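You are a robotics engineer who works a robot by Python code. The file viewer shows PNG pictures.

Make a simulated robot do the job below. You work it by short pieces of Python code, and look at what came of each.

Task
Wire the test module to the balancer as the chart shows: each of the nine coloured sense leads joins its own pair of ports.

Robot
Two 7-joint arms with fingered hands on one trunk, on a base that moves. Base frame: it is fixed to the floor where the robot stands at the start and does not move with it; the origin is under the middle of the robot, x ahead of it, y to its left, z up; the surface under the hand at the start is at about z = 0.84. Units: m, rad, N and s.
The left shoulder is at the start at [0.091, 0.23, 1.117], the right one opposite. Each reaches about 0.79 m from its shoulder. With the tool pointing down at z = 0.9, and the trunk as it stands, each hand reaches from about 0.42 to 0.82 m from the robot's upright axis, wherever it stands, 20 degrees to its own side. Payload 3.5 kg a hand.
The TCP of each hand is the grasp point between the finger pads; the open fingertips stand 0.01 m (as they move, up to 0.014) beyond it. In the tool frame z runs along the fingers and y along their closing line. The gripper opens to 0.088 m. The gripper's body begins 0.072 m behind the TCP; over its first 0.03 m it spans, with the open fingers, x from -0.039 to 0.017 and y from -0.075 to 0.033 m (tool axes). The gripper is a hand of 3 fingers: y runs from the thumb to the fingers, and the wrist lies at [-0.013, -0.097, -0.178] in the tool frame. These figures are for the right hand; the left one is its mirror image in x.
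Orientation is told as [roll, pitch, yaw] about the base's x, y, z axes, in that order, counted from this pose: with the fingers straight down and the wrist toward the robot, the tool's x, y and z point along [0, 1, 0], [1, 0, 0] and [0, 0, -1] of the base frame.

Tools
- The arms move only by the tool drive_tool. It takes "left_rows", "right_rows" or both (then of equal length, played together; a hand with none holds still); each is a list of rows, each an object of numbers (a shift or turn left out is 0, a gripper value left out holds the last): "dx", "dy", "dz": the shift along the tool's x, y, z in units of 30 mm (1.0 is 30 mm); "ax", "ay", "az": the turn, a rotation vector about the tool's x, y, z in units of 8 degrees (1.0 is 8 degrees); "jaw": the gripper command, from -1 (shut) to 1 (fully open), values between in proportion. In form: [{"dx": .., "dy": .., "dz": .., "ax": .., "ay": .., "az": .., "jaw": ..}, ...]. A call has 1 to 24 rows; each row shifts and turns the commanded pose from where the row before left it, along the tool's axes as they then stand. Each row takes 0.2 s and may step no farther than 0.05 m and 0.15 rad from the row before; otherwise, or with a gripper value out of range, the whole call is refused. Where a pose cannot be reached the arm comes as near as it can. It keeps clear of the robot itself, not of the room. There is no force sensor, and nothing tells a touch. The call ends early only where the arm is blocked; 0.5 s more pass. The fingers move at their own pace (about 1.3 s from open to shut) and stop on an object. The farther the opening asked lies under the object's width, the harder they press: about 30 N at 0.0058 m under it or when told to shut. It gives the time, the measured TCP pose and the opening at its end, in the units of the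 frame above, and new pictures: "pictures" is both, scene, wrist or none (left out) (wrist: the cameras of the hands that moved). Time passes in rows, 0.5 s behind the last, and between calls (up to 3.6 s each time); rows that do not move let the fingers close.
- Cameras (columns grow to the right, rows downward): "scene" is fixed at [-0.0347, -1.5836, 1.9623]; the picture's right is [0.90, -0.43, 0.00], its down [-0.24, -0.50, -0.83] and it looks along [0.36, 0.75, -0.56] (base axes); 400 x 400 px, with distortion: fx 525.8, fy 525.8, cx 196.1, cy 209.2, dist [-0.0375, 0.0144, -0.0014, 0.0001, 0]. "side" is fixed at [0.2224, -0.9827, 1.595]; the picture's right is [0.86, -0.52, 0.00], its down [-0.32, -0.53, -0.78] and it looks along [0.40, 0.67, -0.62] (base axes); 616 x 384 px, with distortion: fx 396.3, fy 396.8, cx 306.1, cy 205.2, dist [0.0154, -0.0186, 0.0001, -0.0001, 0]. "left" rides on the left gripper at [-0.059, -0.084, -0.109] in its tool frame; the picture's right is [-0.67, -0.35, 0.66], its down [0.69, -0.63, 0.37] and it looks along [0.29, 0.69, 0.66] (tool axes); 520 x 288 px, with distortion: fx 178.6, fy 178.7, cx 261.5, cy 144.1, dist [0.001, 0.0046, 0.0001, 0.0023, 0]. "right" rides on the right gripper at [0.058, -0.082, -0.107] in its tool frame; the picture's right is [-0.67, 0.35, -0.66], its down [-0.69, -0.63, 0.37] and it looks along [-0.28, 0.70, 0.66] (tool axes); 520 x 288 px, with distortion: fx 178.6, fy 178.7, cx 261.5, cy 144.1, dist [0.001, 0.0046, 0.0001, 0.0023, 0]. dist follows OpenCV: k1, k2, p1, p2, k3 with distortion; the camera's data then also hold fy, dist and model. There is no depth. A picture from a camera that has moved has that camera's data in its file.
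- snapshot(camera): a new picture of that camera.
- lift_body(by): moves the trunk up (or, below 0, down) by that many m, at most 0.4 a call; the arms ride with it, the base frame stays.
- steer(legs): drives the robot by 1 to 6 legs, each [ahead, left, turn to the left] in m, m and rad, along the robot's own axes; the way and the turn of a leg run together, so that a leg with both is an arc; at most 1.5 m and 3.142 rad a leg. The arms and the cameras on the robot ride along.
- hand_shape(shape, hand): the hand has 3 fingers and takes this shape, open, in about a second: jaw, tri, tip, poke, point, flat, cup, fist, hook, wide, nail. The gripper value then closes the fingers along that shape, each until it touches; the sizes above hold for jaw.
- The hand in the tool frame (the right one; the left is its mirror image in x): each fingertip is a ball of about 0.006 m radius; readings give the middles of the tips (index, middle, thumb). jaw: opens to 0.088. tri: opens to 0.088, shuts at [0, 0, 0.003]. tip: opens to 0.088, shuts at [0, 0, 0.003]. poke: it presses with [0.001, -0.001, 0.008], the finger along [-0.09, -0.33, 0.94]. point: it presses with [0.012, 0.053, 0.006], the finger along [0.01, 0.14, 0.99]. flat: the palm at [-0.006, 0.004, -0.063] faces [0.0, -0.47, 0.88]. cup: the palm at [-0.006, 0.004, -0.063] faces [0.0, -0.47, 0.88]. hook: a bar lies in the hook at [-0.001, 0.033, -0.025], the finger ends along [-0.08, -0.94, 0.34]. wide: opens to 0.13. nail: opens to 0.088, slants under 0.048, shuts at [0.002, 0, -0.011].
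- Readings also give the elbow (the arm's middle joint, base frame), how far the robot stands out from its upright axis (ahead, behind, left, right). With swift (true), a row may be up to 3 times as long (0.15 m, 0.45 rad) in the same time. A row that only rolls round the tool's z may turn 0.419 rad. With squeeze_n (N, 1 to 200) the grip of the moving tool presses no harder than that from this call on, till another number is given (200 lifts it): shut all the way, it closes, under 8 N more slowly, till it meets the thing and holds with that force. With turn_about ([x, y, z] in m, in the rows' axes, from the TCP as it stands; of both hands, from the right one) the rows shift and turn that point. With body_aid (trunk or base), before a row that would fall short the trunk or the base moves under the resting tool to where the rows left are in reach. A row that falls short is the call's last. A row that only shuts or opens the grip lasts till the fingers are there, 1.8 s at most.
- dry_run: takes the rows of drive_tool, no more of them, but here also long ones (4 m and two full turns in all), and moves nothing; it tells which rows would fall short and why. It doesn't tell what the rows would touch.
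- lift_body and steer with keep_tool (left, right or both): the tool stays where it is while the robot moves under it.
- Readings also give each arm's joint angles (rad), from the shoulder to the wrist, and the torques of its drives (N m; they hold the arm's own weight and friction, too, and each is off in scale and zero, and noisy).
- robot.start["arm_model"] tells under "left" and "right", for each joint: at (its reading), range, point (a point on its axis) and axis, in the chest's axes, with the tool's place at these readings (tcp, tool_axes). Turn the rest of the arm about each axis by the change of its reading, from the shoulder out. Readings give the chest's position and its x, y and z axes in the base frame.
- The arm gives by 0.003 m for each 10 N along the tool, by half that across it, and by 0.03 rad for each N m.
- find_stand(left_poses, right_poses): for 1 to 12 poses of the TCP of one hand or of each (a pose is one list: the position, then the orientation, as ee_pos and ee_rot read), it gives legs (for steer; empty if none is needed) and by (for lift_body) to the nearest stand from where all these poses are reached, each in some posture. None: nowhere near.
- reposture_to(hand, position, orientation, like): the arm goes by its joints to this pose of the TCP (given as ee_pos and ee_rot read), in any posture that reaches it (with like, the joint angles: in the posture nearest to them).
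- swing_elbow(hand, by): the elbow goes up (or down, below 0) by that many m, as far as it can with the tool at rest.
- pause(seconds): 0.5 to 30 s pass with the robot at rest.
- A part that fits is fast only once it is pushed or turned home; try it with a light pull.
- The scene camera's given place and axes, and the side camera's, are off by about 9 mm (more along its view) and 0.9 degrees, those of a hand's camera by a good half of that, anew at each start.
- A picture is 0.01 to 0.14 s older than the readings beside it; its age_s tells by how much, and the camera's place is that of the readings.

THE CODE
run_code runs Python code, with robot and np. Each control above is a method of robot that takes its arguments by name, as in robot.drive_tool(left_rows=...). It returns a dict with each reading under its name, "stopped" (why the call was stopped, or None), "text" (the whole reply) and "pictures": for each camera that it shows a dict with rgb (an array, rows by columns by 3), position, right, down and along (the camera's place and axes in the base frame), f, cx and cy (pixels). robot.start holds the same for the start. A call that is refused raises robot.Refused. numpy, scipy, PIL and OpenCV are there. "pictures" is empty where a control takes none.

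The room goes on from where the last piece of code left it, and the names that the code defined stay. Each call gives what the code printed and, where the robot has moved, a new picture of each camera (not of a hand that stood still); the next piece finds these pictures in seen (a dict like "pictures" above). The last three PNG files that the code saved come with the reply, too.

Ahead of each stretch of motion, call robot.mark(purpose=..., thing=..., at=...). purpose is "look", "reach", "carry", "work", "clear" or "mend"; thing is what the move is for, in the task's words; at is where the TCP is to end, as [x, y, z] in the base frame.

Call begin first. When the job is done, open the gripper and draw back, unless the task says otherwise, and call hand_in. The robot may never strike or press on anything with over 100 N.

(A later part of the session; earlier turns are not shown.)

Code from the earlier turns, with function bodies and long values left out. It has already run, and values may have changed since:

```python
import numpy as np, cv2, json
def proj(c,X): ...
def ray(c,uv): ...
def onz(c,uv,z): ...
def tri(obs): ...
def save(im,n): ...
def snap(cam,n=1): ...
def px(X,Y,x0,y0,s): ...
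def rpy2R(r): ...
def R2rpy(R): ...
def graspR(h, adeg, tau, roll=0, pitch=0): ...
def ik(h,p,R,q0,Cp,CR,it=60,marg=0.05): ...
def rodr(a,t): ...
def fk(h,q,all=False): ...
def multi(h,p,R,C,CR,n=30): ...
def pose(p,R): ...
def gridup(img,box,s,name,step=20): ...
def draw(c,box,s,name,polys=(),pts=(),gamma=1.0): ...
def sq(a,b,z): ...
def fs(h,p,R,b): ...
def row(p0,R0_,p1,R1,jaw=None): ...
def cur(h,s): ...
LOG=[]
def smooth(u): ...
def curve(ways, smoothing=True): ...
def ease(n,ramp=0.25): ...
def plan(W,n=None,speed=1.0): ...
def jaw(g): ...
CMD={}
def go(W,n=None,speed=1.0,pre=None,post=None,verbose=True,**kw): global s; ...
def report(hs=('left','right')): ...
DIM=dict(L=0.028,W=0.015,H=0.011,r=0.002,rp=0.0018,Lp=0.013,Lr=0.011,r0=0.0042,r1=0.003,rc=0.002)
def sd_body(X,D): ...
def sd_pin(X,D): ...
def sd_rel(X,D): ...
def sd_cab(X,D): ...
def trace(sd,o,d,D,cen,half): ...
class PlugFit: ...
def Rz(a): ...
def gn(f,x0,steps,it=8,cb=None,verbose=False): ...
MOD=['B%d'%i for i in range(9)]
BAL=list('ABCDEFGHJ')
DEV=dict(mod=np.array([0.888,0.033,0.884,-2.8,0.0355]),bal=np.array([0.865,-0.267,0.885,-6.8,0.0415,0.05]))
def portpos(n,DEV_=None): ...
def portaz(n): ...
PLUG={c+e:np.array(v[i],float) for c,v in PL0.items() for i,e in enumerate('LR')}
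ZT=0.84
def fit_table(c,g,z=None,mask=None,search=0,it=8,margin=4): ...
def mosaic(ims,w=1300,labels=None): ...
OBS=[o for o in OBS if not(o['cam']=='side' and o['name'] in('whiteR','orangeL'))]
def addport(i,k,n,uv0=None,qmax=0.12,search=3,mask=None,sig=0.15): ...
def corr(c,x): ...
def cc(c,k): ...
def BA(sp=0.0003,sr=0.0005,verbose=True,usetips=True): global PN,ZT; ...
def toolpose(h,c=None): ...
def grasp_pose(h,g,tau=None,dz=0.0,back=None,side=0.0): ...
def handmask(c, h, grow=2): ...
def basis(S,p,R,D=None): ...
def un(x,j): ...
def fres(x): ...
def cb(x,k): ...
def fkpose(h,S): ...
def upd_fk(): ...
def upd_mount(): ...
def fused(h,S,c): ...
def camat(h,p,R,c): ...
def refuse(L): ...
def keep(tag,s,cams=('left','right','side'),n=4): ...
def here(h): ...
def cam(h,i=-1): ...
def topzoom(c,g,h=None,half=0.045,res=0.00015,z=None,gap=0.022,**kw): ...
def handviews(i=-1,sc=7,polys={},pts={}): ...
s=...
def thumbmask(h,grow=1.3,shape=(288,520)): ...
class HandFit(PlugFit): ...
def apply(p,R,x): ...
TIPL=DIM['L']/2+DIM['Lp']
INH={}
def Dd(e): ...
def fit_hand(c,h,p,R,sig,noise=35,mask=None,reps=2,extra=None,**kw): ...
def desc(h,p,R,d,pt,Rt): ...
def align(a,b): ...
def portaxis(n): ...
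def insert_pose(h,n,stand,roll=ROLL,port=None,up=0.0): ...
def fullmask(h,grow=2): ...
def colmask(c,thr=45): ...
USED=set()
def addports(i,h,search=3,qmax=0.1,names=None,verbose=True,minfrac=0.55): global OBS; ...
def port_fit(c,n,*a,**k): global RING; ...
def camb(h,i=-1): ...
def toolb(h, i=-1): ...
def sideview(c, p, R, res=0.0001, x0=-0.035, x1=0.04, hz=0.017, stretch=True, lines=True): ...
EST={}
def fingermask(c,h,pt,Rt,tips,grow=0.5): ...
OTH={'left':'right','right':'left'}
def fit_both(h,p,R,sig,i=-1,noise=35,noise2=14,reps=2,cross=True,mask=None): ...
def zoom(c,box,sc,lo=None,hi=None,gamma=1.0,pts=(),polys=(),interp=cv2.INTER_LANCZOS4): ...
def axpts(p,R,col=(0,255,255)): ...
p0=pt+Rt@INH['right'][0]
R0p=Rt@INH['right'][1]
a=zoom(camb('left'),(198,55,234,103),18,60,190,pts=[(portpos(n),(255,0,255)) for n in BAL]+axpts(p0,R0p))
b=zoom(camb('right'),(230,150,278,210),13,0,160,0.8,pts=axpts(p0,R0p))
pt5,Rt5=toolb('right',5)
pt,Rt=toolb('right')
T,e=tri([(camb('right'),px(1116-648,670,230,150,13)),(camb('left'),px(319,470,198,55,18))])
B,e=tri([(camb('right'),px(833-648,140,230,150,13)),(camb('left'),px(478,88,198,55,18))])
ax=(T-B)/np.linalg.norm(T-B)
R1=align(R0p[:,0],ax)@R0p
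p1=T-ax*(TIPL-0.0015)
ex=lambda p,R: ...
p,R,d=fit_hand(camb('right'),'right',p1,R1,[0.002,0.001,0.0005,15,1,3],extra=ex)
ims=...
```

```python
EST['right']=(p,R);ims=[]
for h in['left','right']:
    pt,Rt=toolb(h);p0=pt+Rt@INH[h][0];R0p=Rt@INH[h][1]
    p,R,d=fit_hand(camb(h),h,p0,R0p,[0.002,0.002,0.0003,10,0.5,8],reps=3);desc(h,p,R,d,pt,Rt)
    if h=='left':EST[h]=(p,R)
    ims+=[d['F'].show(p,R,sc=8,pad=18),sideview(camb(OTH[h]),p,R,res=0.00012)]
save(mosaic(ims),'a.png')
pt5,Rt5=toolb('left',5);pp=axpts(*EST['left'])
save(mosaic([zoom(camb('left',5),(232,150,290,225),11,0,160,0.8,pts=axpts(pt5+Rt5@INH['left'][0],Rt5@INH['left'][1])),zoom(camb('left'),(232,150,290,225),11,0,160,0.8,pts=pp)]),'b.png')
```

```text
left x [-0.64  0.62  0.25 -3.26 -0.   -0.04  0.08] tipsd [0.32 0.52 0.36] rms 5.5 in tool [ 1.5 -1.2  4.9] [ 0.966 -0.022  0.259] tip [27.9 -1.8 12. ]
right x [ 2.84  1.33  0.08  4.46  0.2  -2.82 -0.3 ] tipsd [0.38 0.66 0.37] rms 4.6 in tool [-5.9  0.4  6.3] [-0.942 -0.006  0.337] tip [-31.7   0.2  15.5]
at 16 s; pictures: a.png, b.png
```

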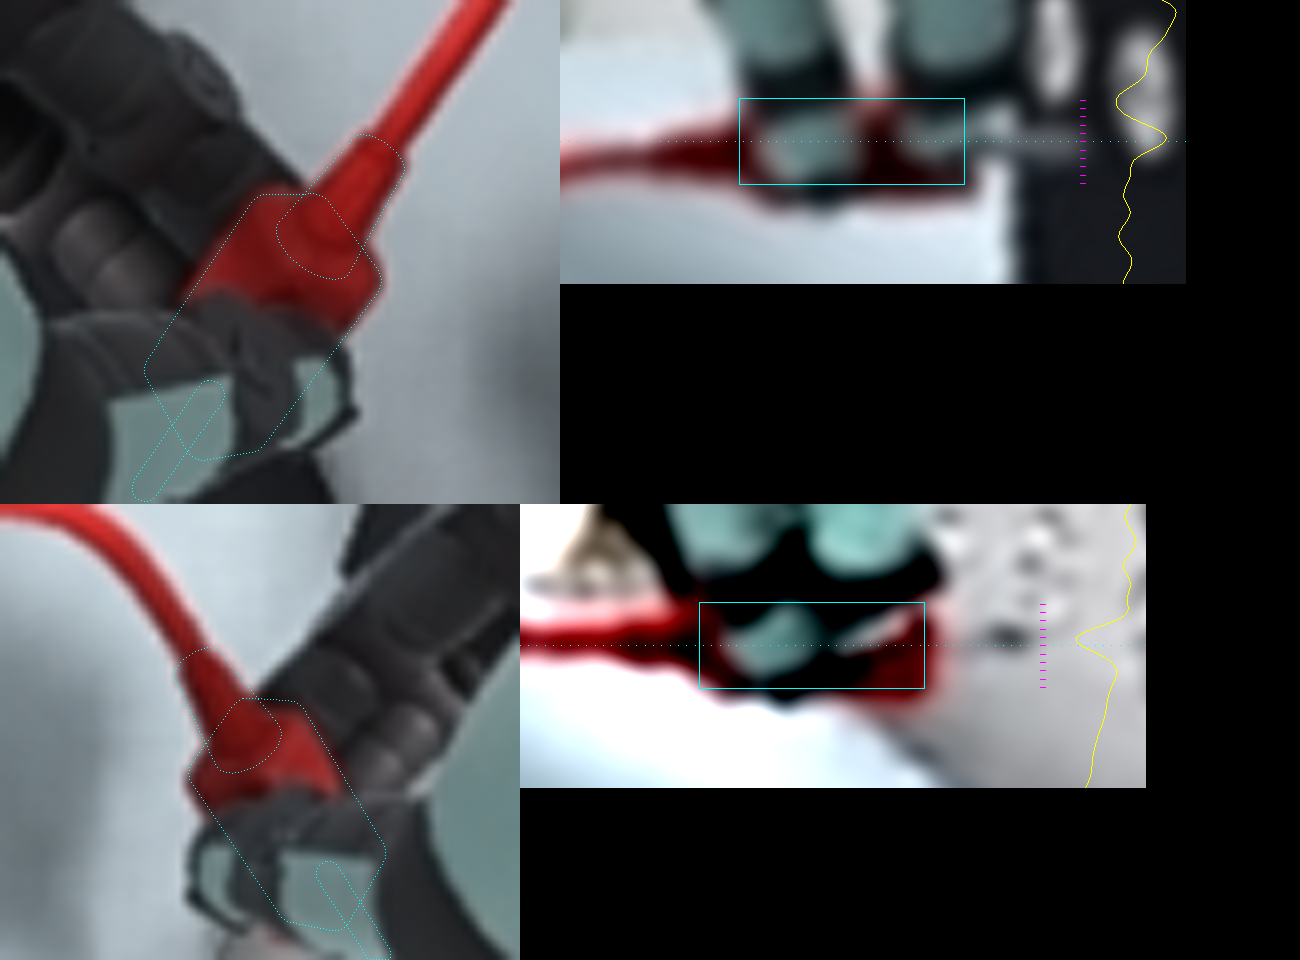

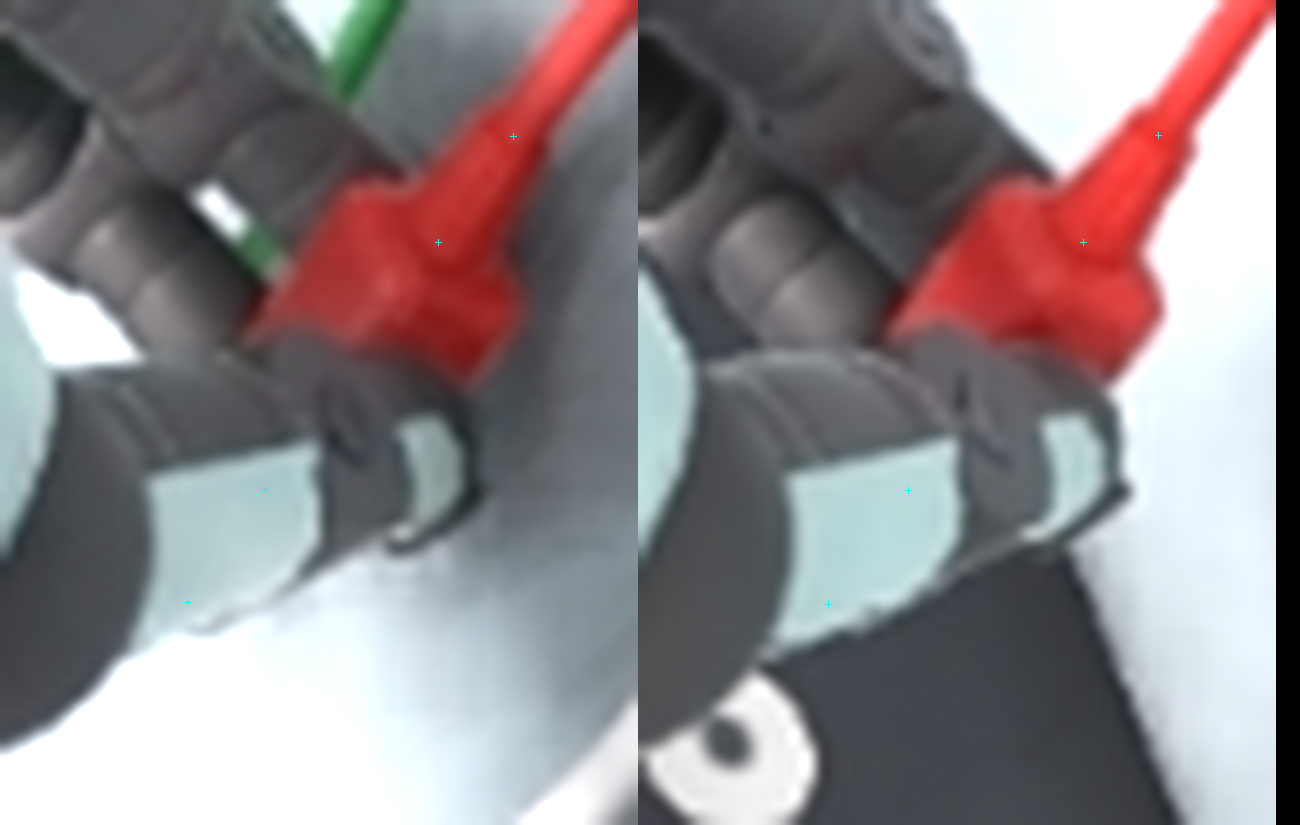

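```python
def plugcolmask(c,p,R,col):
    I=c['f32'];D=DIM
    if col=='white': return (I.min(2)>0.80*np.percentile(I.min(2)[140:190,235:290],99.5))&(I[...,0]>I[...,2]-6)
    if col=='black': return np.zeros(I.shape[:2],bool)
    uv=proj(c,np.array([p+R[:,0]*x for x in np.linspace(-D['L']/2-D['Lr']+0.001,-D['L']/2+0.002,8)]));v=np.array([I[int(round(b)),int(round(a))] for a,b in uv])
    ch=v-v.mean(1,keepdims=True);k=np.argsort(np.linalg.norm(ch,axis=1))[-4:];u=ch[k].mean(0);m=np.linalg.norm(u);u/=m
    Cc=I-I.mean(2,keepdims=True);a=Cc@u
    return (a>max(0.22*m,12))&(a>0.7*np.linalg.norm(Cc,axis=2))
class HandFit2(HandFit):
    def __init__(S,c,p,R,col,mask=None,margin=4,sig=0.6,usepin=False,ring=None):
        PlugFit.__init__(S,c,p,R,mask=mask,margin=margin,sig=sig,usepin=usepin);D=S.D
        x0,x1,y0,y1=max(S.u.min()-8,0),min(S.u.max()+9,c['rgb'].shape[1]),max(S.v.min()-8,0),min(S.v.max()+9,c['rgb'].shape[0])
        bad=cv2.dilate(plugcolmask(c,p,R,col).astype(np.uint8),np.array([[0,1,0],[1,1,1],[0,1,0]],np.uint8))[y0:y1,x0:x1]>0
        if ring is not None:
            gx,gy=np.meshgrid(np.arange(x0,x1),np.arange(y0,y1));d=ray(c,np.c_[gx.ravel(),gy.ravel()].astype(float))@R;o=R.T@(c['position']-p);dm=[]
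            for f,cen,half in [(sd_body,[0,0,0],0.02),(sd_rel,[-D['L']/2-D['Lr']/2,0,0],0.012),(sd_pin,[D['L']/2+D['Lp']/2,0,0],0.012),(sd_cab,[-D['L']/2-D['Lr']-0.008,0,0],0.016)]:
                a,te,n,tm=trace(f,o,d,D,cen,half);dm.append(a/(tm*S.ang.mean()))
            bad|=np.min(dm,0).reshape(gx.shape)<ring
        good=(~bad).astype(np.float32)
        if mask is not None: good*=~mask[y0:y1,x0:x1]
        I=c['f32'][y0:y1,x0:x1];num=0;den=0
        for sg,w in[(0.7,1),(2,0.02),(5,0.0003)]:
            num=num+w*cv2.GaussianBlur(I*good[...,None],(0,0),sg);den=den+w*cv2.GaussianBlur(good,(0,0),sg)
        S.bg=(num/(den[...,None]+1e-12))[S.v-y0,S.u-x0].astype(float);S.poly=np.ones((len(S.u),1))
def fit_hand2(c,h,p,R,sig,col,noise=35,mask=None,extra=None,starts=(-7,0,7)):
    sig=np.r_[np.array(sig,float),0.0006];mask=thumbmask(h) if mask is None else mask
    def run(F,x,it):
        f=lambda x:np.r_[F.res(*apply(p,R,x[:6]),Dd(x[6]))/noise,x/sig,extra(*apply(p,R,x[:6])) if extra else []]
        x,A,r=gn(f,x,[1e-4]*3+[0.5,0.3,0.3,5e-5],it=it,cb=lambda x,k:F.reweight(*apply(p,R,x[:6]),Dd(x[6]),k=30));return x,A,r@r
    F=HandFit2(c,p,R,col,mask=mask,margin=5,ring=2.5 if col in('black','white') else None);res=[]
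    for y in starts:
        x=np.zeros(7);x[5]=y;x[1]=np.radians(y)*0.008;res.append(run(F,x,6))
    x=min(res,key=lambda r:r[2])[0]
    F=HandFit2(c,*apply(p,R,x[:6]),col,mask=mask,margin=3,ring=1.5);x,A,_=run(F,x,7)
    C=np.linalg.inv(A)[:6,:6];Jt=np.zeros((3,6));Jt[:,:3]=np.eye(3);l=TIPL*np.pi/180;Jt[1,5]=l;Jt[2,4]=-l
    return (*apply(p,R,x[:6]),dict(x=x,sd=np.sqrt(np.diag(C)),tipsd=np.sqrt(np.diag(Jt@C@Jt.T)),F=F,rms=F.res(*apply(p,R,x[:6]),Dd(x[6])).std(),C=C,starts=[(round(r[0][5],1),round(r[2],1)) for r in res]))
ims=[]
for h,n in [('left','redL'),('right','redR')]:
    pt,Rt=toolb(h,5);p,R,d=fit_hand2(camb(h,5),h,np.r_[PLUG[n][:2],ZT+0.0058],Rz(PLUG[n][2]),[0.003,0.003,0.0003,15,0.5,6],'red');desc(h,p,R,d,pt,Rt);print(d['starts'])
    inh=(Rt.T@(p-pt),Rt.T@R);ims+=[d['F'].show(p,R,sc=8,pad=18)]
    pt,Rt=toolb(h);p0=pt+Rt@inh[0];R0p=Rt@inh[1]
    p,R,d=fit_hand2(camb(h),h,p0,R0p,[0.002,0.002,0.0003,10,0.5,8],'red');desc(h,p,R,d,pt,Rt);print(d['starts'])
    ims+=[d['F'].show(p,R,sc=8,pad=18)]
    if h=='left':EST[h]=(p,R)
save(mosaic(ims),'a.png')
```

```text
left x [ -0.59   3.99   0.24 -10.06   0.09   1.11   0.06] tipsd [0.36 0.6  0.36] rms 4.0 in tool [ 1.2 -1.5  4.1] [ 0.966 -0.02   0.259] tip [27.7 -2.  11.2]
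[(np.float64(1.3), np.float64(41.0)), (np.float64(1.1), np.float64(40.9)), (np.float64(1.4), np.float64(46.6))]
left x [-0.46  0.4   0.28 -3.22  0.05 -1.   -0.05] tipsd [0.31 0.47 0.36] rms 5.7 in tool [ 0.8 -1.9  3.8] [ 0.966 -0.003  0.258] tip [27.3 -2.  10.8]
[(np.float64(-1.1), np.float64(64.1)), (np.float64(-0.9), np.float64(64.5)), (np.float64(-0.8), np.float64(65.0))]
right x [-1.83 -1.37 -0.05  7.43  0.03  2.18  0.01] tipsd [0.35 0.54 0.35] rms 5.8 in tool [-3.2 -1.4  4.9] [-0.944  0.038  0.327] tip [-29.   -0.4  13.8]
[(np.float64(2.2), np.float64(51.4)), (np.float64(2.2), np.float64(51.5)), (np.float64(2.2), np.float64(51.3))]
right x [ 2.74  0.96  0.07  6.56  0.18 -3.19 -0.31] tipsd [0.36 0.63 0.37] rms 4.7 in tool [-5.8 -0.4  5.7] [-0.942 -0.017  0.336] tip [-31.6  -0.8  14.9]
[(np.float64(-3.6), np.float64(34.9)), (np.float64(-3.4), np.float64(35.7)), (np.float64(-1.1), np.float64(58.4))]
at 16 s; pictures: a.png
```

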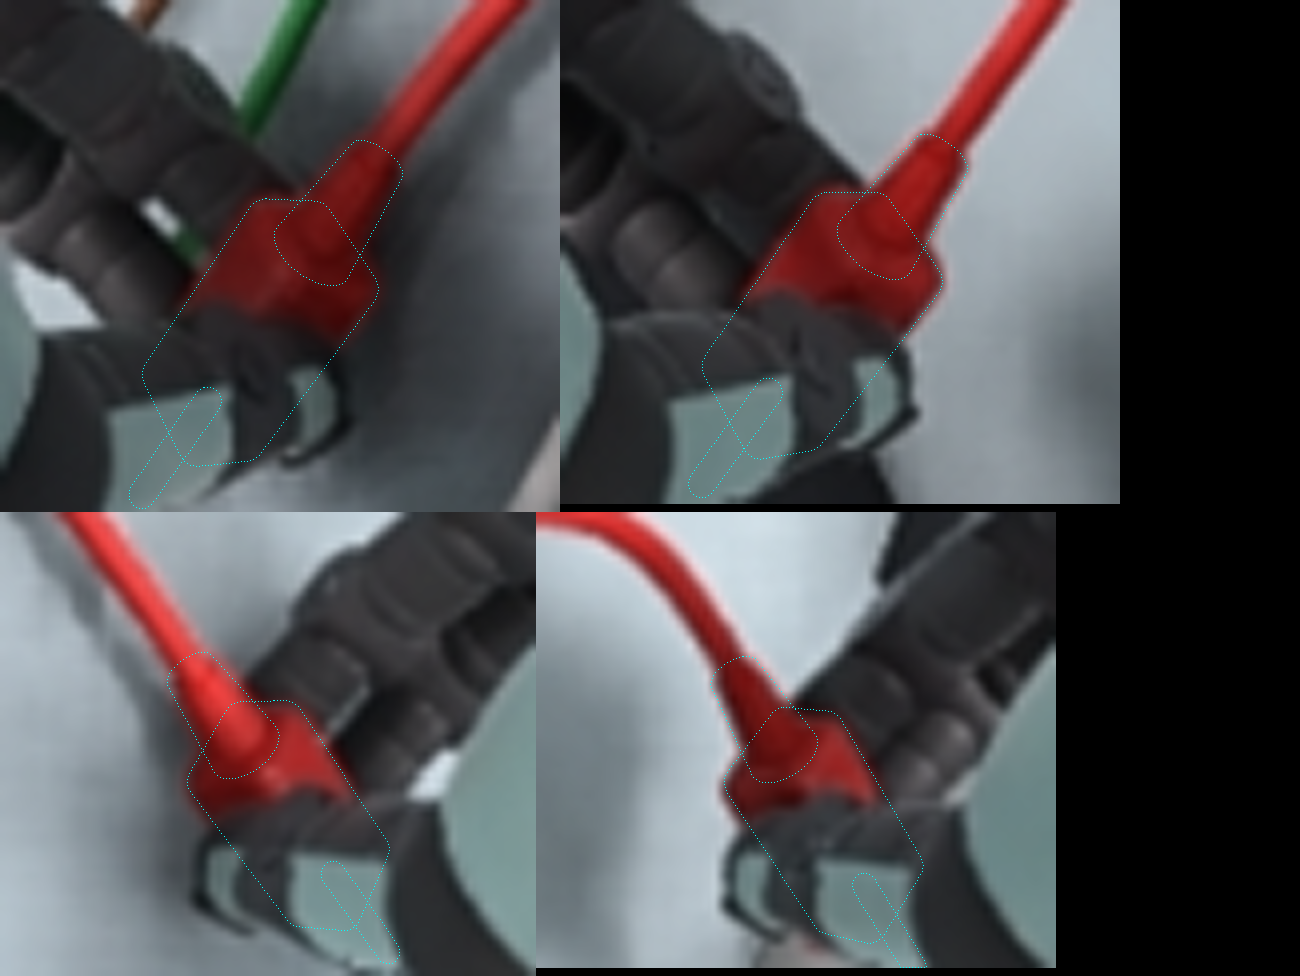

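```python
GAM=2.2
def res_lin(S,p,R,D=None,full=False):
    B=S.basis(p,R,D);rem=B[:,-1:];B=B[:,:-1]
    Il=((S.I+4)/255)**GAM;bg=((S.bg+4)/255)**GAM;T=Il-rem*bg;g=255/GAM*Il**(1/GAM-1);r=np.zeros_like(T)
    for k in range(3):
        w=S.w*np.minimum(g[:,k],1500)/200;Bw=B*w[:,None];co=np.linalg.solve(Bw.T@Bw+2e-2*np.eye(B.shape[1]),Bw.T@(T[:,k]*w))
        r[:,k]=S.I[:,k]+4-255*np.maximum(B@co+rem[:,0]*bg[:,k],1e-4)**(1/GAM)
    if full:return r
    y=r.mean(1,keepdims=True);return (np.c_[y,(r-y)*CW]*S.w[:,None]).ravel()
HandFit2.res=res_lin
inh5={}
for GAM,CW in [(1.0,1.5),(1.5,1.5),(2.2,1.5),(2.2,0.3),(1.0,0.3),(1.0,5)]:
    print('GAM',GAM,'CW',CW)
    for h,i in [('left',5),('left',6),('right',5),('right',6)]:
        pt,Rt=toolb(h,i);p0=pt+Rt@INH[h][0];R0p=Rt@INH[h][1]
        p,R,d=fit_hand2(camb(h,i),h,p0,R0p,[0.002,0.002,0.0003,10,0.5,8],'red',starts=(-6,) if (h,i)==('right',6) else (0,),noise=35*max(1,CW/2));desc(h,p,R,d,pt,Rt)
```

```text
GAM 1.0 CW 1.5
left x [-0.34  0.28  0.2  -0.75  0.02  0.12  0.16] tipsd [0.34 0.54 0.36] rms 4.2 in tool [ 1.8 -0.9  5. ] [ 0.965 -0.025  0.26 ] tip [28.2 -1.6 12.1]
left x [-0.78  0.52  0.31 -3.41  0.03 -0.96  0.02] tipsd [0.31 0.48 0.36] rms 5.9 in tool [ 1.4 -1.1  4.8] [ 0.966 -0.006  0.257] tip [27.8 -1.3 11.9]
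right x [ 0.11  0.25 -0.02  0.57  0.05  0.02  0.01] tipsd [0.37 0.46 0.36] rms 5.8 in tool [-3.3 -0.8  5.6] [-0.943  0.043  0.329] tip [-29.2   0.4  14.6]
right x [ 2.96  1.18  0.08  5.72  0.19 -3.18 -0.3 ] tipsd [0.36 0.62 0.37] rms 4.7 in tool [-6.   0.2  6.3] [-0.941 -0.012  0.338] tip [-31.8  -0.1  15.6]
GAM 1.5 CW 1.5
left x [-0.32  0.32  0.21 -0.    0.03  0.13  0.15] tipsd [0.34 0.54 0.36] rms 4.1 in tool [ 1.8 -0.9  5. ] [ 0.965 -0.025  0.26 ] tip [28.2 -1.6 12.1]
left x [-0.78  0.67  0.28 -2.85  0.01 -0.41  0.08] tipsd [0.31 0.47 0.36] rms 5.8 in tool [ 1.3 -1.3  4.9] [ 0.966 -0.016  0.258] tip [27.8 -1.7 12. ]
right x [ 0.21 -0.01 -0.02 -0.71  0.02 -0.71  0.05] tipsd [0.36 0.5  0.36] rms 5.9 in tool [-3.4 -1.1  5.6] [-0.944  0.03   0.329] tip [-29.3  -0.2  14.6]
right x [ 2.96  0.81  0.08  5.55  0.19 -4.17 -0.18] tipsd [0.36 0.64 0.37] rms 4.8 in tool [-6.  -0.1  6.4] [-0.94  -0.029  0.34 ] tip [-31.8  -0.9  15.7]
GAM 2.2 CW 1.5
left x [-0.23  0.27  0.14  1.27  0.03  0.07  0.12] tipsd [0.34 0.5  0.36] rms 4.1 in tool [ 1.9 -0.9  5.1] [ 0.965 -0.024  0.26 ] tip [28.3 -1.5 12.2]
left x [-0.83  0.85  0.23 -2.51  0.03  0.14  0.16] tipsd [0.29 0.46 0.36] rms 5.6 in tool [ 1.3 -1.5  4.9] [ 0.965 -0.025  0.26 ] tip [27.7 -2.1 12. ]
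right x [ 0.19 -0.31 -0.03 -0.6  -0.   -1.72  0.08] tipsd [0.37 0.51 0.36] rms 6.0 in tool [-3.4 -1.4  5.6] [-0.944  0.013  0.33 ] tip [-29.3  -1.   14.7]
right x [ 3.03  0.23  0.06  5.55  0.14 -5.75 -0.01] tipsd [0.36 0.64 0.37] rms 4.7 in tool [-6.1 -0.7  6.4] [-0.938 -0.056  0.341] tip [-31.8  -2.3  15.8]
GAM 2.2 CW 0.3
left x [-0.03  0.03  0.01  3.26 -0.   -0.14  0.05] tipsd [0.76 1.5  0.38] rms 1.9 in tool [ 2.  -0.6  5.3] [ 0.966 -0.02   0.259] tip [28.5 -1.2 12.4]
left x [-1.27  0.65 -0.04 -1.32  0.03 -0.13  0.01] tipsd [0.44 0.72 0.37] rms 2.9 in tool [ 0.8 -1.2  5. ] [ 0.966 -0.02   0.259] tip [27.2 -1.8 12.2]
right x [-0.21 -0.09 -0.01 -3.32 -0.03 -1.23 -0.15] tipsd [0.52 0.99 0.38] rms 3.4 in tool [-3.  -1.2  5.5] [-0.944  0.021  0.329] tip [-28.9  -0.6  14.5]
right x [ 2.75 -0.3   0.07  3.69  0.11 -7.13 -0.21] tipsd [0.41 1.1  0.38] rms 2.9 in tool [-5.8 -1.2  6.4] [-0.936 -0.081  0.341] tip [-31.5  -3.5  15.7]
GAM 1.0 CW 0.3
left x [-0.23 -0.11  0.01  2.75 -0.   -0.53  0.07] tipsd [0.77 1.57 0.38] rms 1.9 in tool [ 1.8 -0.5  5.2] [ 0.966 -0.013  0.258] tip [28.3 -0.9 12.3]
left x [-1.27  0.65 -0.01 -0.85  0.03 -0.17 -0.18] tipsd [0.46 0.72 0.37] rms 3.0 in tool [ 0.8 -1.2  5. ] [ 0.966 -0.02   0.259] tip [27.3 -1.8 12.1]
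right x [-0.37  0.43 -0.01 -3.25 -0.01  0.16 -0.21] tipsd [0.58 0.88 0.37] rms 3.2 in tool [-2.9 -0.6  5.4] [-0.944  0.046  0.328] tip [-28.7   0.6  14.4]
right x [ 2.65  0.31  0.08  2.56  0.11 -5.54 -0.44] tipsd [0.41 1.11 0.38] rms 3.0 in tool [-5.7 -0.6  6.3] [-0.94  -0.053  0.338] tip [-31.5  -2.1  15.6]
GAM 1.0 CW 5
left x [-0.3   0.4   0.32 -3.07  0.02  0.22  0.17] tipsd [0.3  0.43 0.36] rms 12.5 in tool [ 1.8 -1.   4.9] [ 0.965 -0.026  0.26 ] tip [28.3 -1.7 12. ]
left x [-0.7   0.5   0.48 -2.5  -0.01 -1.18  0.01] tipsd [0.28 0.44 0.36] rms 17.0 in tool [ 1.5 -1.1  4.7] [ 0.967 -0.002  0.256] tip [28.  -1.2 11.7]
right x [ 0.3   0.25 -0.07  3.01  0.14  0.1   0.08] tipsd [0.29 0.39 0.34] rms 16.8 in tool [-3.5 -0.8  5.7] [-0.943  0.045  0.33 ] tip [-29.3   0.4  14.7]
right x [ 3.35  1.28 -0.01  6.19  0.15 -3.2  -0.21] tipsd [0.37 0.53 0.36] rms 12.2 in tool [-6.4  0.4  6.5] [-0.941 -0.012  0.337] tip [-32.2   0.   15.8]
at 16 s; pictures: none, as the robot has not moved
```

```python
GAM,CW=2.2,0.7
pt,Rt=toolb('left');p,R,d=fit_hand2(camb('left'),'left',pt+Rt@INH['left'][0],Rt@INH['left'][1],[0.002,0.002,0.0003,10,0.5,8],'red',starts=(0,));desc('left',p,R,d,pt,Rt);EST['left']=(p,R)
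for h in EST:
    pt,Rt=toolb(h);INH[h]=(Rt.T@(EST[h][0]-pt),Rt.T@EST[h][1])
def tiperr(h,n,i=-1):
    pt,Rt=toolb(h,i);pc,Rc=INH[h];T=pt+Rt@(pc+Rc[:,0]*TIPL);e=Rz(portaz(n)).T@(T-portpos(n));a=Rz(portaz(n)).T@Rt@Rc[:,0]
    print(h,n,'tip along/left/up mm',np.round(e*1000,2),'axis yaw/pitch deg',np.round(np.degrees(a[1:]),1));return e
def hereb(h): return (*toolb(h),CMD[h][2])
PORT={'left':'B2','right':'G'}
for h in PORT: tiperr(h,PORT[h])
W={h:[hereb(h),(*insert_pose(h,PORT[h],0.005),-1)] for h in PORT}
go(W,n=4)
L=keep('pre2_red',s,n=8)
def BAq():
    import io,contextlib
    with contextlib.redirect_stdout(io.StringIO()): BA(sp=0.0005,sr=0.001,verbose=False)
for h in PORT: addports(len(LOG)-1,h,search=2)
BAq();print(DEV,PN[(len(LOG)-1,'left')],PN[(len(LOG)-1,'right')])
for h in PORT: tiperr(h,PORT[h])
def plugnow(h,i=-1):
    pt,Rt=toolb(h,i);return pt+Rt@INH[h][0],Rt@INH[h][1]
def look2(i=-1,hs=('left','right')):
    ims=[]
    for h in hs:
        p,R=plugnow(h,i);pts=axpts(p,R)+[(portpos(PORT[h]),(255,0,255))]
        ims+=[zoom(camb(h,i),(232,145,294,215) if h=='left' else (228,145,290,215),8,0,200,0.8,pts=pts),sideview(camb(OTH[h],i),p,R,res=0.0001)]
    return mosaic(ims)
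save(look2(),'a.png')
```

```text
left x [-1.06  0.67  0.01 -2.65  0.03 -0.06  0.07] tipsd [0.38 0.63 0.37] rms 3.6 in tool [ 1.  -1.3  5.1] [ 0.966 -0.022  0.259] tip [27.5 -1.8 12.2]
left B2 tip along/left/up mm [-20.     0.49  -0.16] axis yaw/pitch deg [0.2 0.1]
right G tip along/left/up mm [-16.48  -4.28  -0.29] axis yaw/pitch deg [-8.8 -1.4]
left pos [0.8558 0.1037 0.8924] err mm [ 0.1 -0.  -0.2] rot err mrad [ 1.6 -3.1 -5.4] gap 0.0067
   tips [[-0.005, 0.0087, 0.0027], [0.0098, 0.0085, 0.0027], [0.0005, -0.0101, 0.0025]] q [1.429, 0.986, -1.127, 1.054, 2.539, -1.316, -1.134] tau [14.06, 7.13, 6.94, 0.02, 0.28, 0.18, 0.27]
right pos [ 0.8311 -0.2202  0.8858] err mm [-2.6 -0.4  0.9] rot err mrad [-0.3  2.9  1. ] gap 0.0067
   tips [[0.0011, 0.0079, 0.0039], [-0.0085, 0.0071, 0.0032], [-0.0031, -0.0115, 0.0018]] q [1.293, 0.785, -0.843, 1.286, 2.016, -1.21, -0.815] tau [20.03, 3.72, 8.14, 2.15, 0.27, 0.32, 0.02]
t 17.0 chest [0.2298, -0.0914, 1.095] stopped None
7 pre2_red left fused [0.8568 0.1035 0.8924] err mm [ 1.1 -0.3 -0.2] mrad [ 1. -2. -6.]
7 pre2_red right fused [ 0.832  -0.2201  0.886 ] err mm [-1.8 -0.3  1.1] mrad [-1.  3.  1.]
7 left B1(-0.9,0.7 q0.01 f1.0) B7(-0.3,0.6 q0.04 f1.0) B8(-0.4,0.7 q0.03 f1.0) A-x(q0.30)
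7 right B4(-0.0,-0.2 q0.04 f1.0) B5(0.0,-0.1 q0.02 f1.0) B(0.1,0.0 q0.03 f1.0) C(0.2,0.5 q0.03 f1.0) G(-0.1,-0.0 q0.03 f0.6) H(-0.3,0.3 q0.04 f1.0)
{'mod': array([ 0.8869,  0.0327,  0.8879, -3.052 ,  0.035 ]), 'bal': array([ 0.8692, -0.2672,  0.8818, -5.983 ,  0.0421,  0.0523])} [ 0.0004 -0.0004 -0.0002 -0.0007 -0.0002 -0.0001] [ 0.0001  0.0002  0.0004  0.0002 -0.      0.    ]
left B2 tip along/left/up mm [-4.85 -0.22 -0.34] axis yaw/pitch deg [-0.4  0.1]
right G tip along/left/up mm [-6.42  0.01  0.77] axis yaw/pitch deg [-0.  -0.2]
at 17 s; pictures: scene, right, left, side, a.png
```

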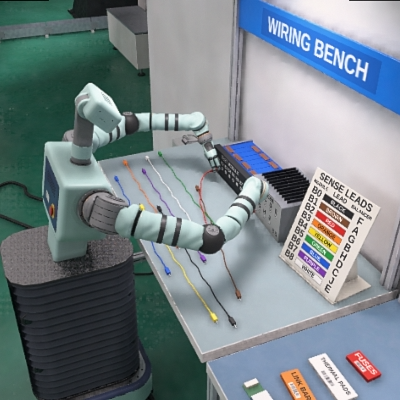

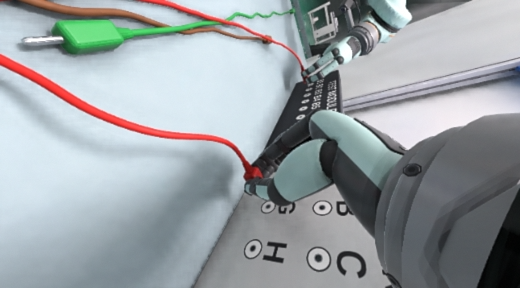

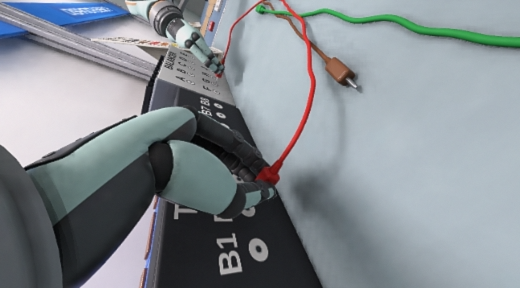

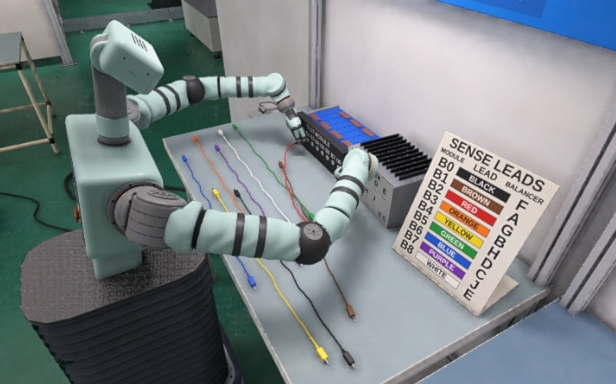

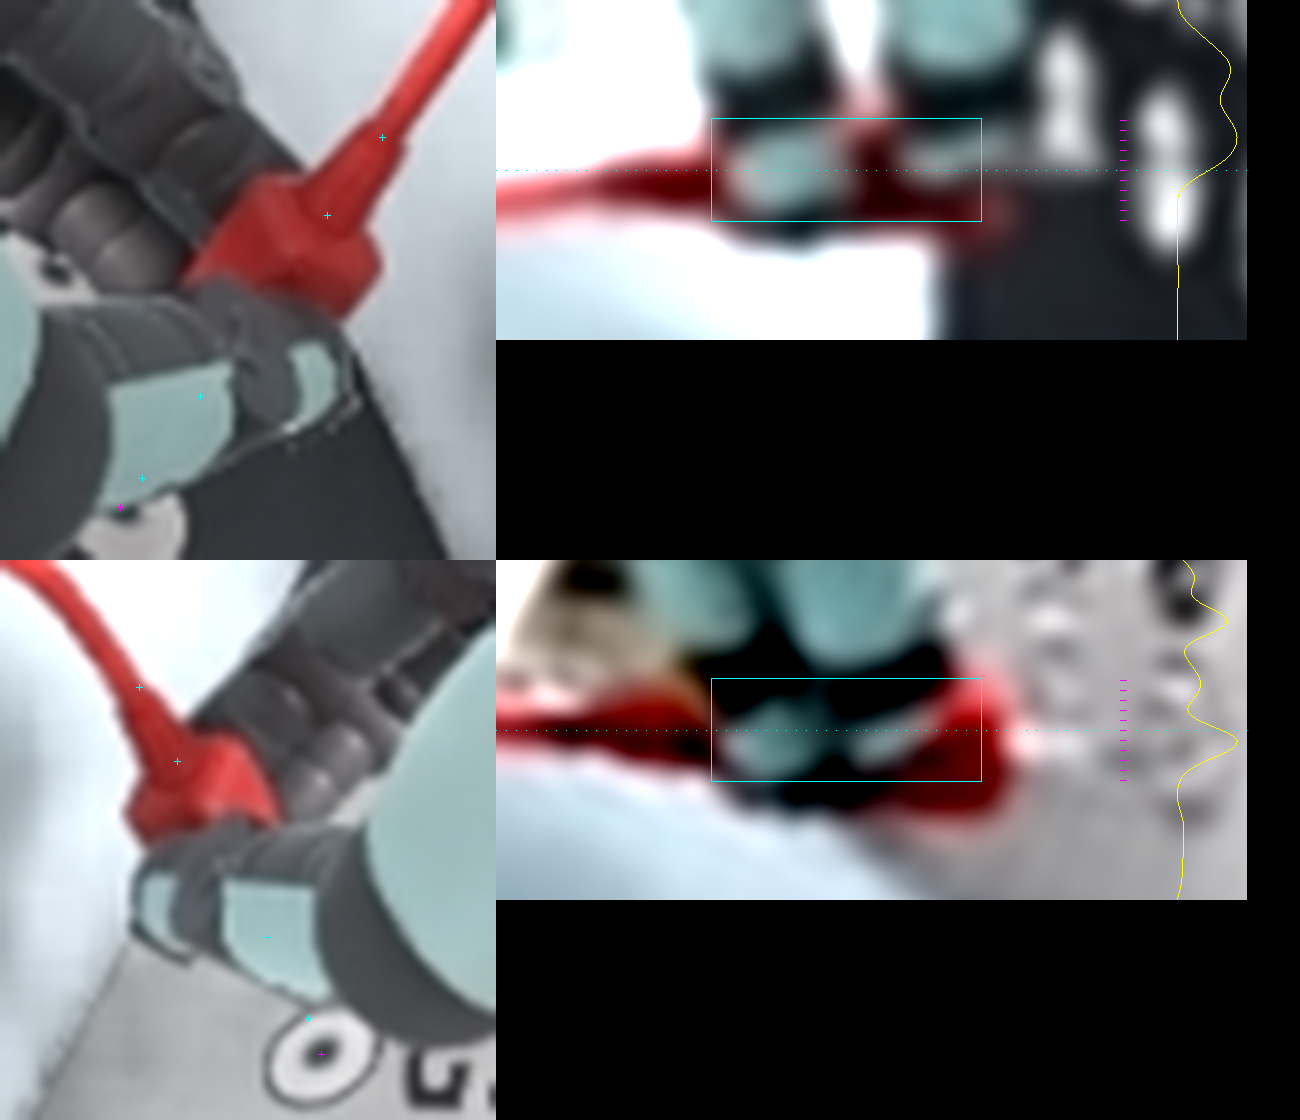

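```python
ims=[]
def refit(h,col,sig=[0.002,0.002,0.0004,10,1.0,8],starts=(-4,4),store=True,i=-1,**k):
    pt,Rt=toolb(h,i);p,R,d=fit_hand2(camb(h,i),h,*plugnow(h,i),sig,col,starts=starts,**k);desc(h,p,R,d,pt,Rt)
    if store: INH[h]=(Rt.T@(p-pt),Rt.T@R)
    return p,R,d
for h in PORT:
    p,R,d=refit(h,'red',store=False);EST[h]=(p,R);ims+=[d['F'].show(p,R,sc=8,pad=22),sideview(camb(OTH[h]),p,R,res=0.00012)]
save(mosaic(ims),'a.png')
save(mosaic([zoom(camb('right',i),(234,150,280,212),9,0,190,0.8) for i in (5,6,7)]+[zoom(camb('left',i),(198,55,234,103),12,40,190,pts=[(portpos(n),(255,0,255)) for n in BAL]) for i in (6,7)]),'b.png')
```

```text
left x [-0.02 -0.03  0.07 -0.62  0.13 -0.47  0.06] tipsd [0.46 0.7  0.6 ] rms 3.2 in tool [ 1.  -1.2  5. ] [ 0.965 -0.013  0.26 ] tip [27.5 -1.6 12.1]
right x [-0.23  0.23  0.04 -0.01  0.18  4.36 -0.2 ] tipsd [0.47 0.87 0.6 ] rms 3.6 in tool [-5.9 -1.8  5.3] [-0.94  -0.028  0.339] tip [-31.7  -2.5  14.6]
at 17 s; pictures: a.png, b.png
```

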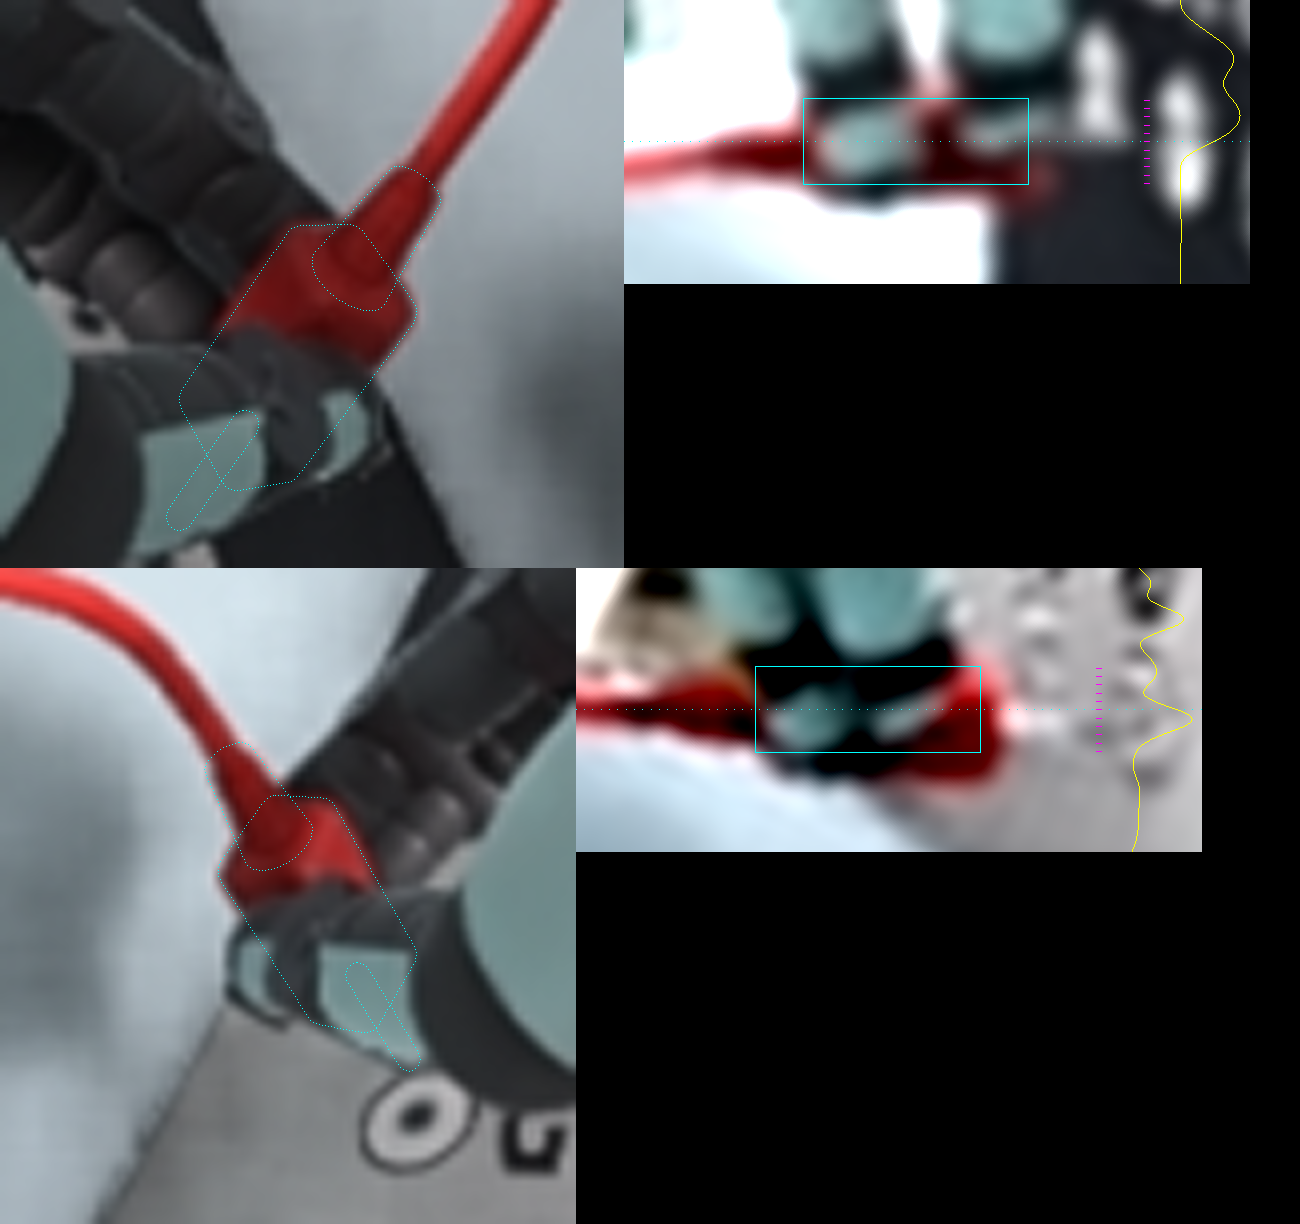

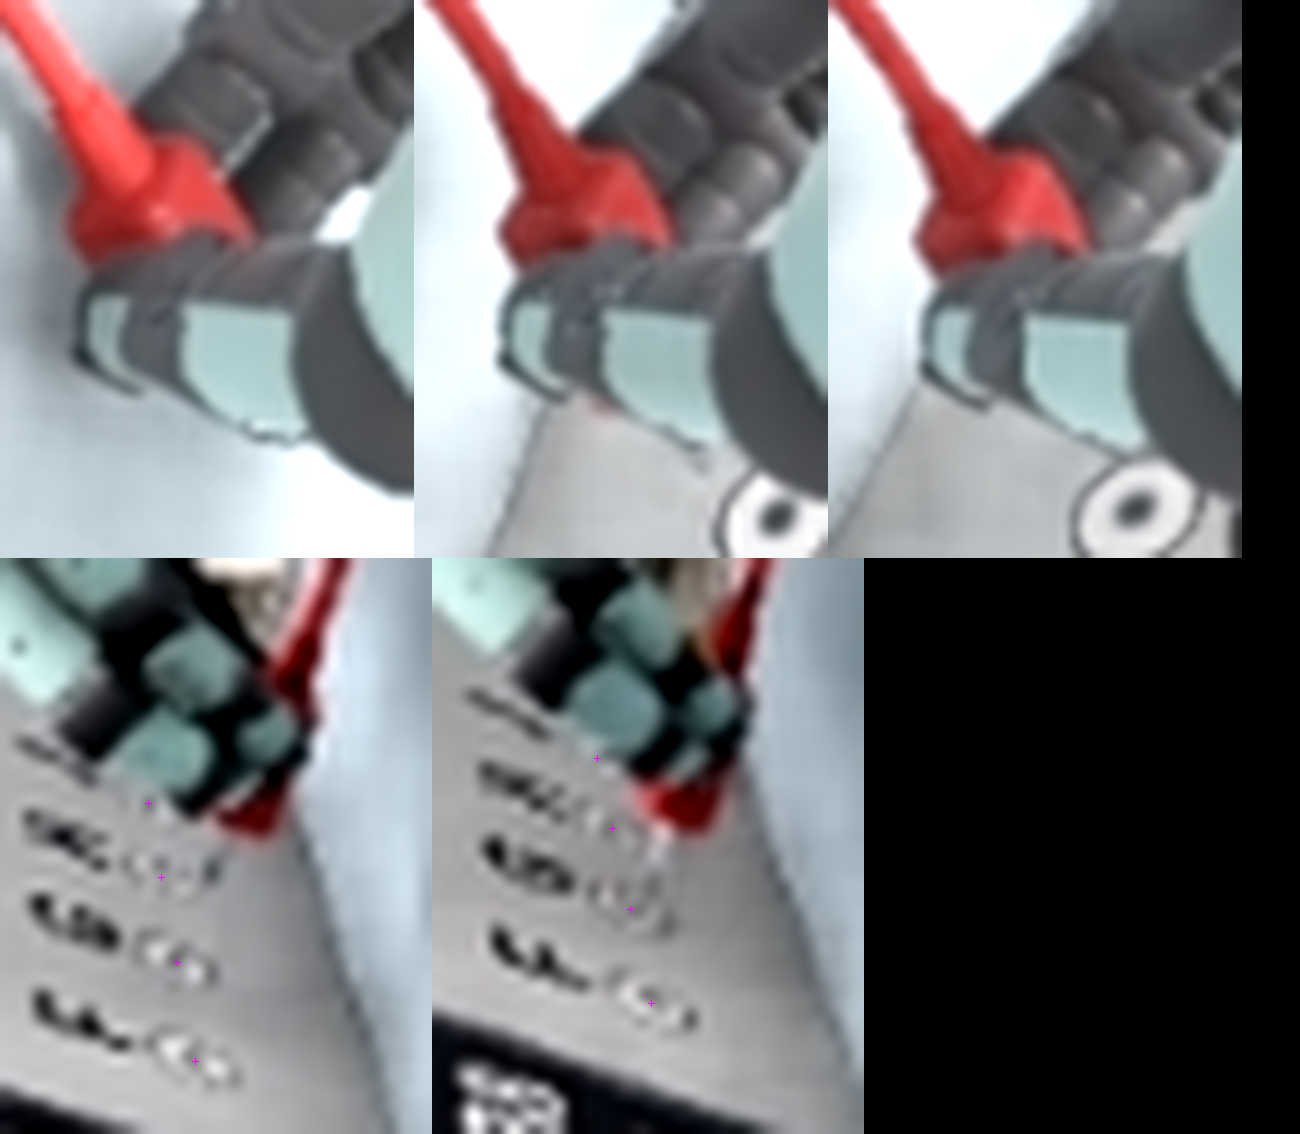

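```python
def set_tip(h,tip,axis=None):
    pc,Rc=INH[h]
    if axis is not None: Rc=align(Rc[:,0],np.array(axis)/np.linalg.norm(axis))@Rc
    INH[h]=(np.array(tip)/1000-Rc[:,0]*TIPL,Rc)
set_tip('right',[-31.5,-2.8,15.3],[-0.935,-0.05,0.35]);set_tip('left',[27.5,-1.7,12.1])
robot.mark(purpose='work',thing='red sense lead plugs into B2 and G',at=[float(v) for v in insert_pose('left','B2',-0.014)[0]])
def push_rows(h,stands,keepR=True,off=(0,0),jaws=None):
    p,R=toolb(h);pc,Rc=INH[h];tip=pc+Rc[:,0]*TIPL;n=PORT[h];out=[];Rn=R if keepR else align(R@Rc[:,0],portaxis(n))@R
    for k,sd_ in enumerate(stands):
        q=portpos(n)+Rz(portaz(n))@[-sd_,off[0],off[1]]-Rn@tip;out.append(row(p,R,q,Rn,CMD[h][2] if jaws is None else jaws[k]));p,R=q,Rn
    CMD[h]=(p,R,out[-1]['jaw']);return out
for h in PORT: tiperr(h,PORT[h])
st_=[0.004,0.0025,0.001,-0.0005,-0.002,-0.004]
s=robot.drive_tool(left_rows=push_rows('left',st_),right_rows=push_rows('right',st_,keepR=False));report()
def after(tag,n=6,search=2):
    L=keep(tag,s,n=n)
    for h in('left','right'): addports(len(LOG)-1,h,search=search,names=[k for k in MOD+BAL],verbose=False)
    BAq();print('ports seen',[(o['cam'][0],o['name']) for o in OBS if o['i']==len(LOG)-1])
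    for h in PORT: tiperr(h,PORT[h])
USED|={'B2','G'}
after('in4_red');save(look2(),'a.png')
```

```text
left B2 tip along/left/up mm [-4.83 -0.35 -0.26] axis yaw/pitch deg [-0.4  0.1]
right G tip along/left/up mm [-6.63  2.08  0.46] axis yaw/pitch deg [ 3.1 -0.3]
left pos [0.8611 0.1057 0.8937] err mm [-3.8  2.3  1.2] rot err mrad [0.3 0.2 3. ] gap 0.0068
   tips [[-0.005, 0.0087, 0.0027], [0.0109, 0.0093, 0.0027], [0.0005, -0.0101, 0.0025]] q [1.443, 0.942, -1.122, 0.967, 2.555, -1.358, -1.154] tau [15.26, 7.36, 6.97, -1.02, 0.06, 0.22, 0.16]
right pos [ 0.8381 -0.2189  0.8851] err mm [-4.8  2.3 -0.1] rot err mrad [1.  0.5 7.5] gap 0.0054
   tips [[0.0047, 0.0062, 0.0018], [-0.012, 0.0089, 0.0041], [-0.0027, -0.0098, 0.0011]] q [1.304, 0.77, -0.852, 1.26, 1.977, -1.183, -0.785] tau [21.63, 6.44, 10.08, -1.96, -1.72, 0.88, -0.57]
t 18.8 chest [0.2262, -0.0912, 1.0973] stopped None
8 in4_red left fused [0.8629 0.1043 0.8933] err mm [-2.   0.9  0.9] mrad [-0.  1.  0.]
8 in4_red right fused [ 0.8391 -0.2184  0.8861] err mm [-3.8  2.8  0.9] mrad [-1.  1.  7.]
ports seen [('l', 'B1'), ('l', 'B7'), ('l', 'B8'), ('r', 'B4'), ('r', 'B5'), ('r', 'B6'), ('r', 'B'), ('r', 'C'), ('r', 'H')]
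left B2 tip along/left/up mm [1.9  1.06 0.55] axis yaw/pitch deg [-0.4  0. ]
right G tip along/left/up mm [-0.12  2.46  0.03] axis yaw/pitch deg [ 0.4 -0.1]
at 19 s; pictures: scene, right, left, side, a.png
```

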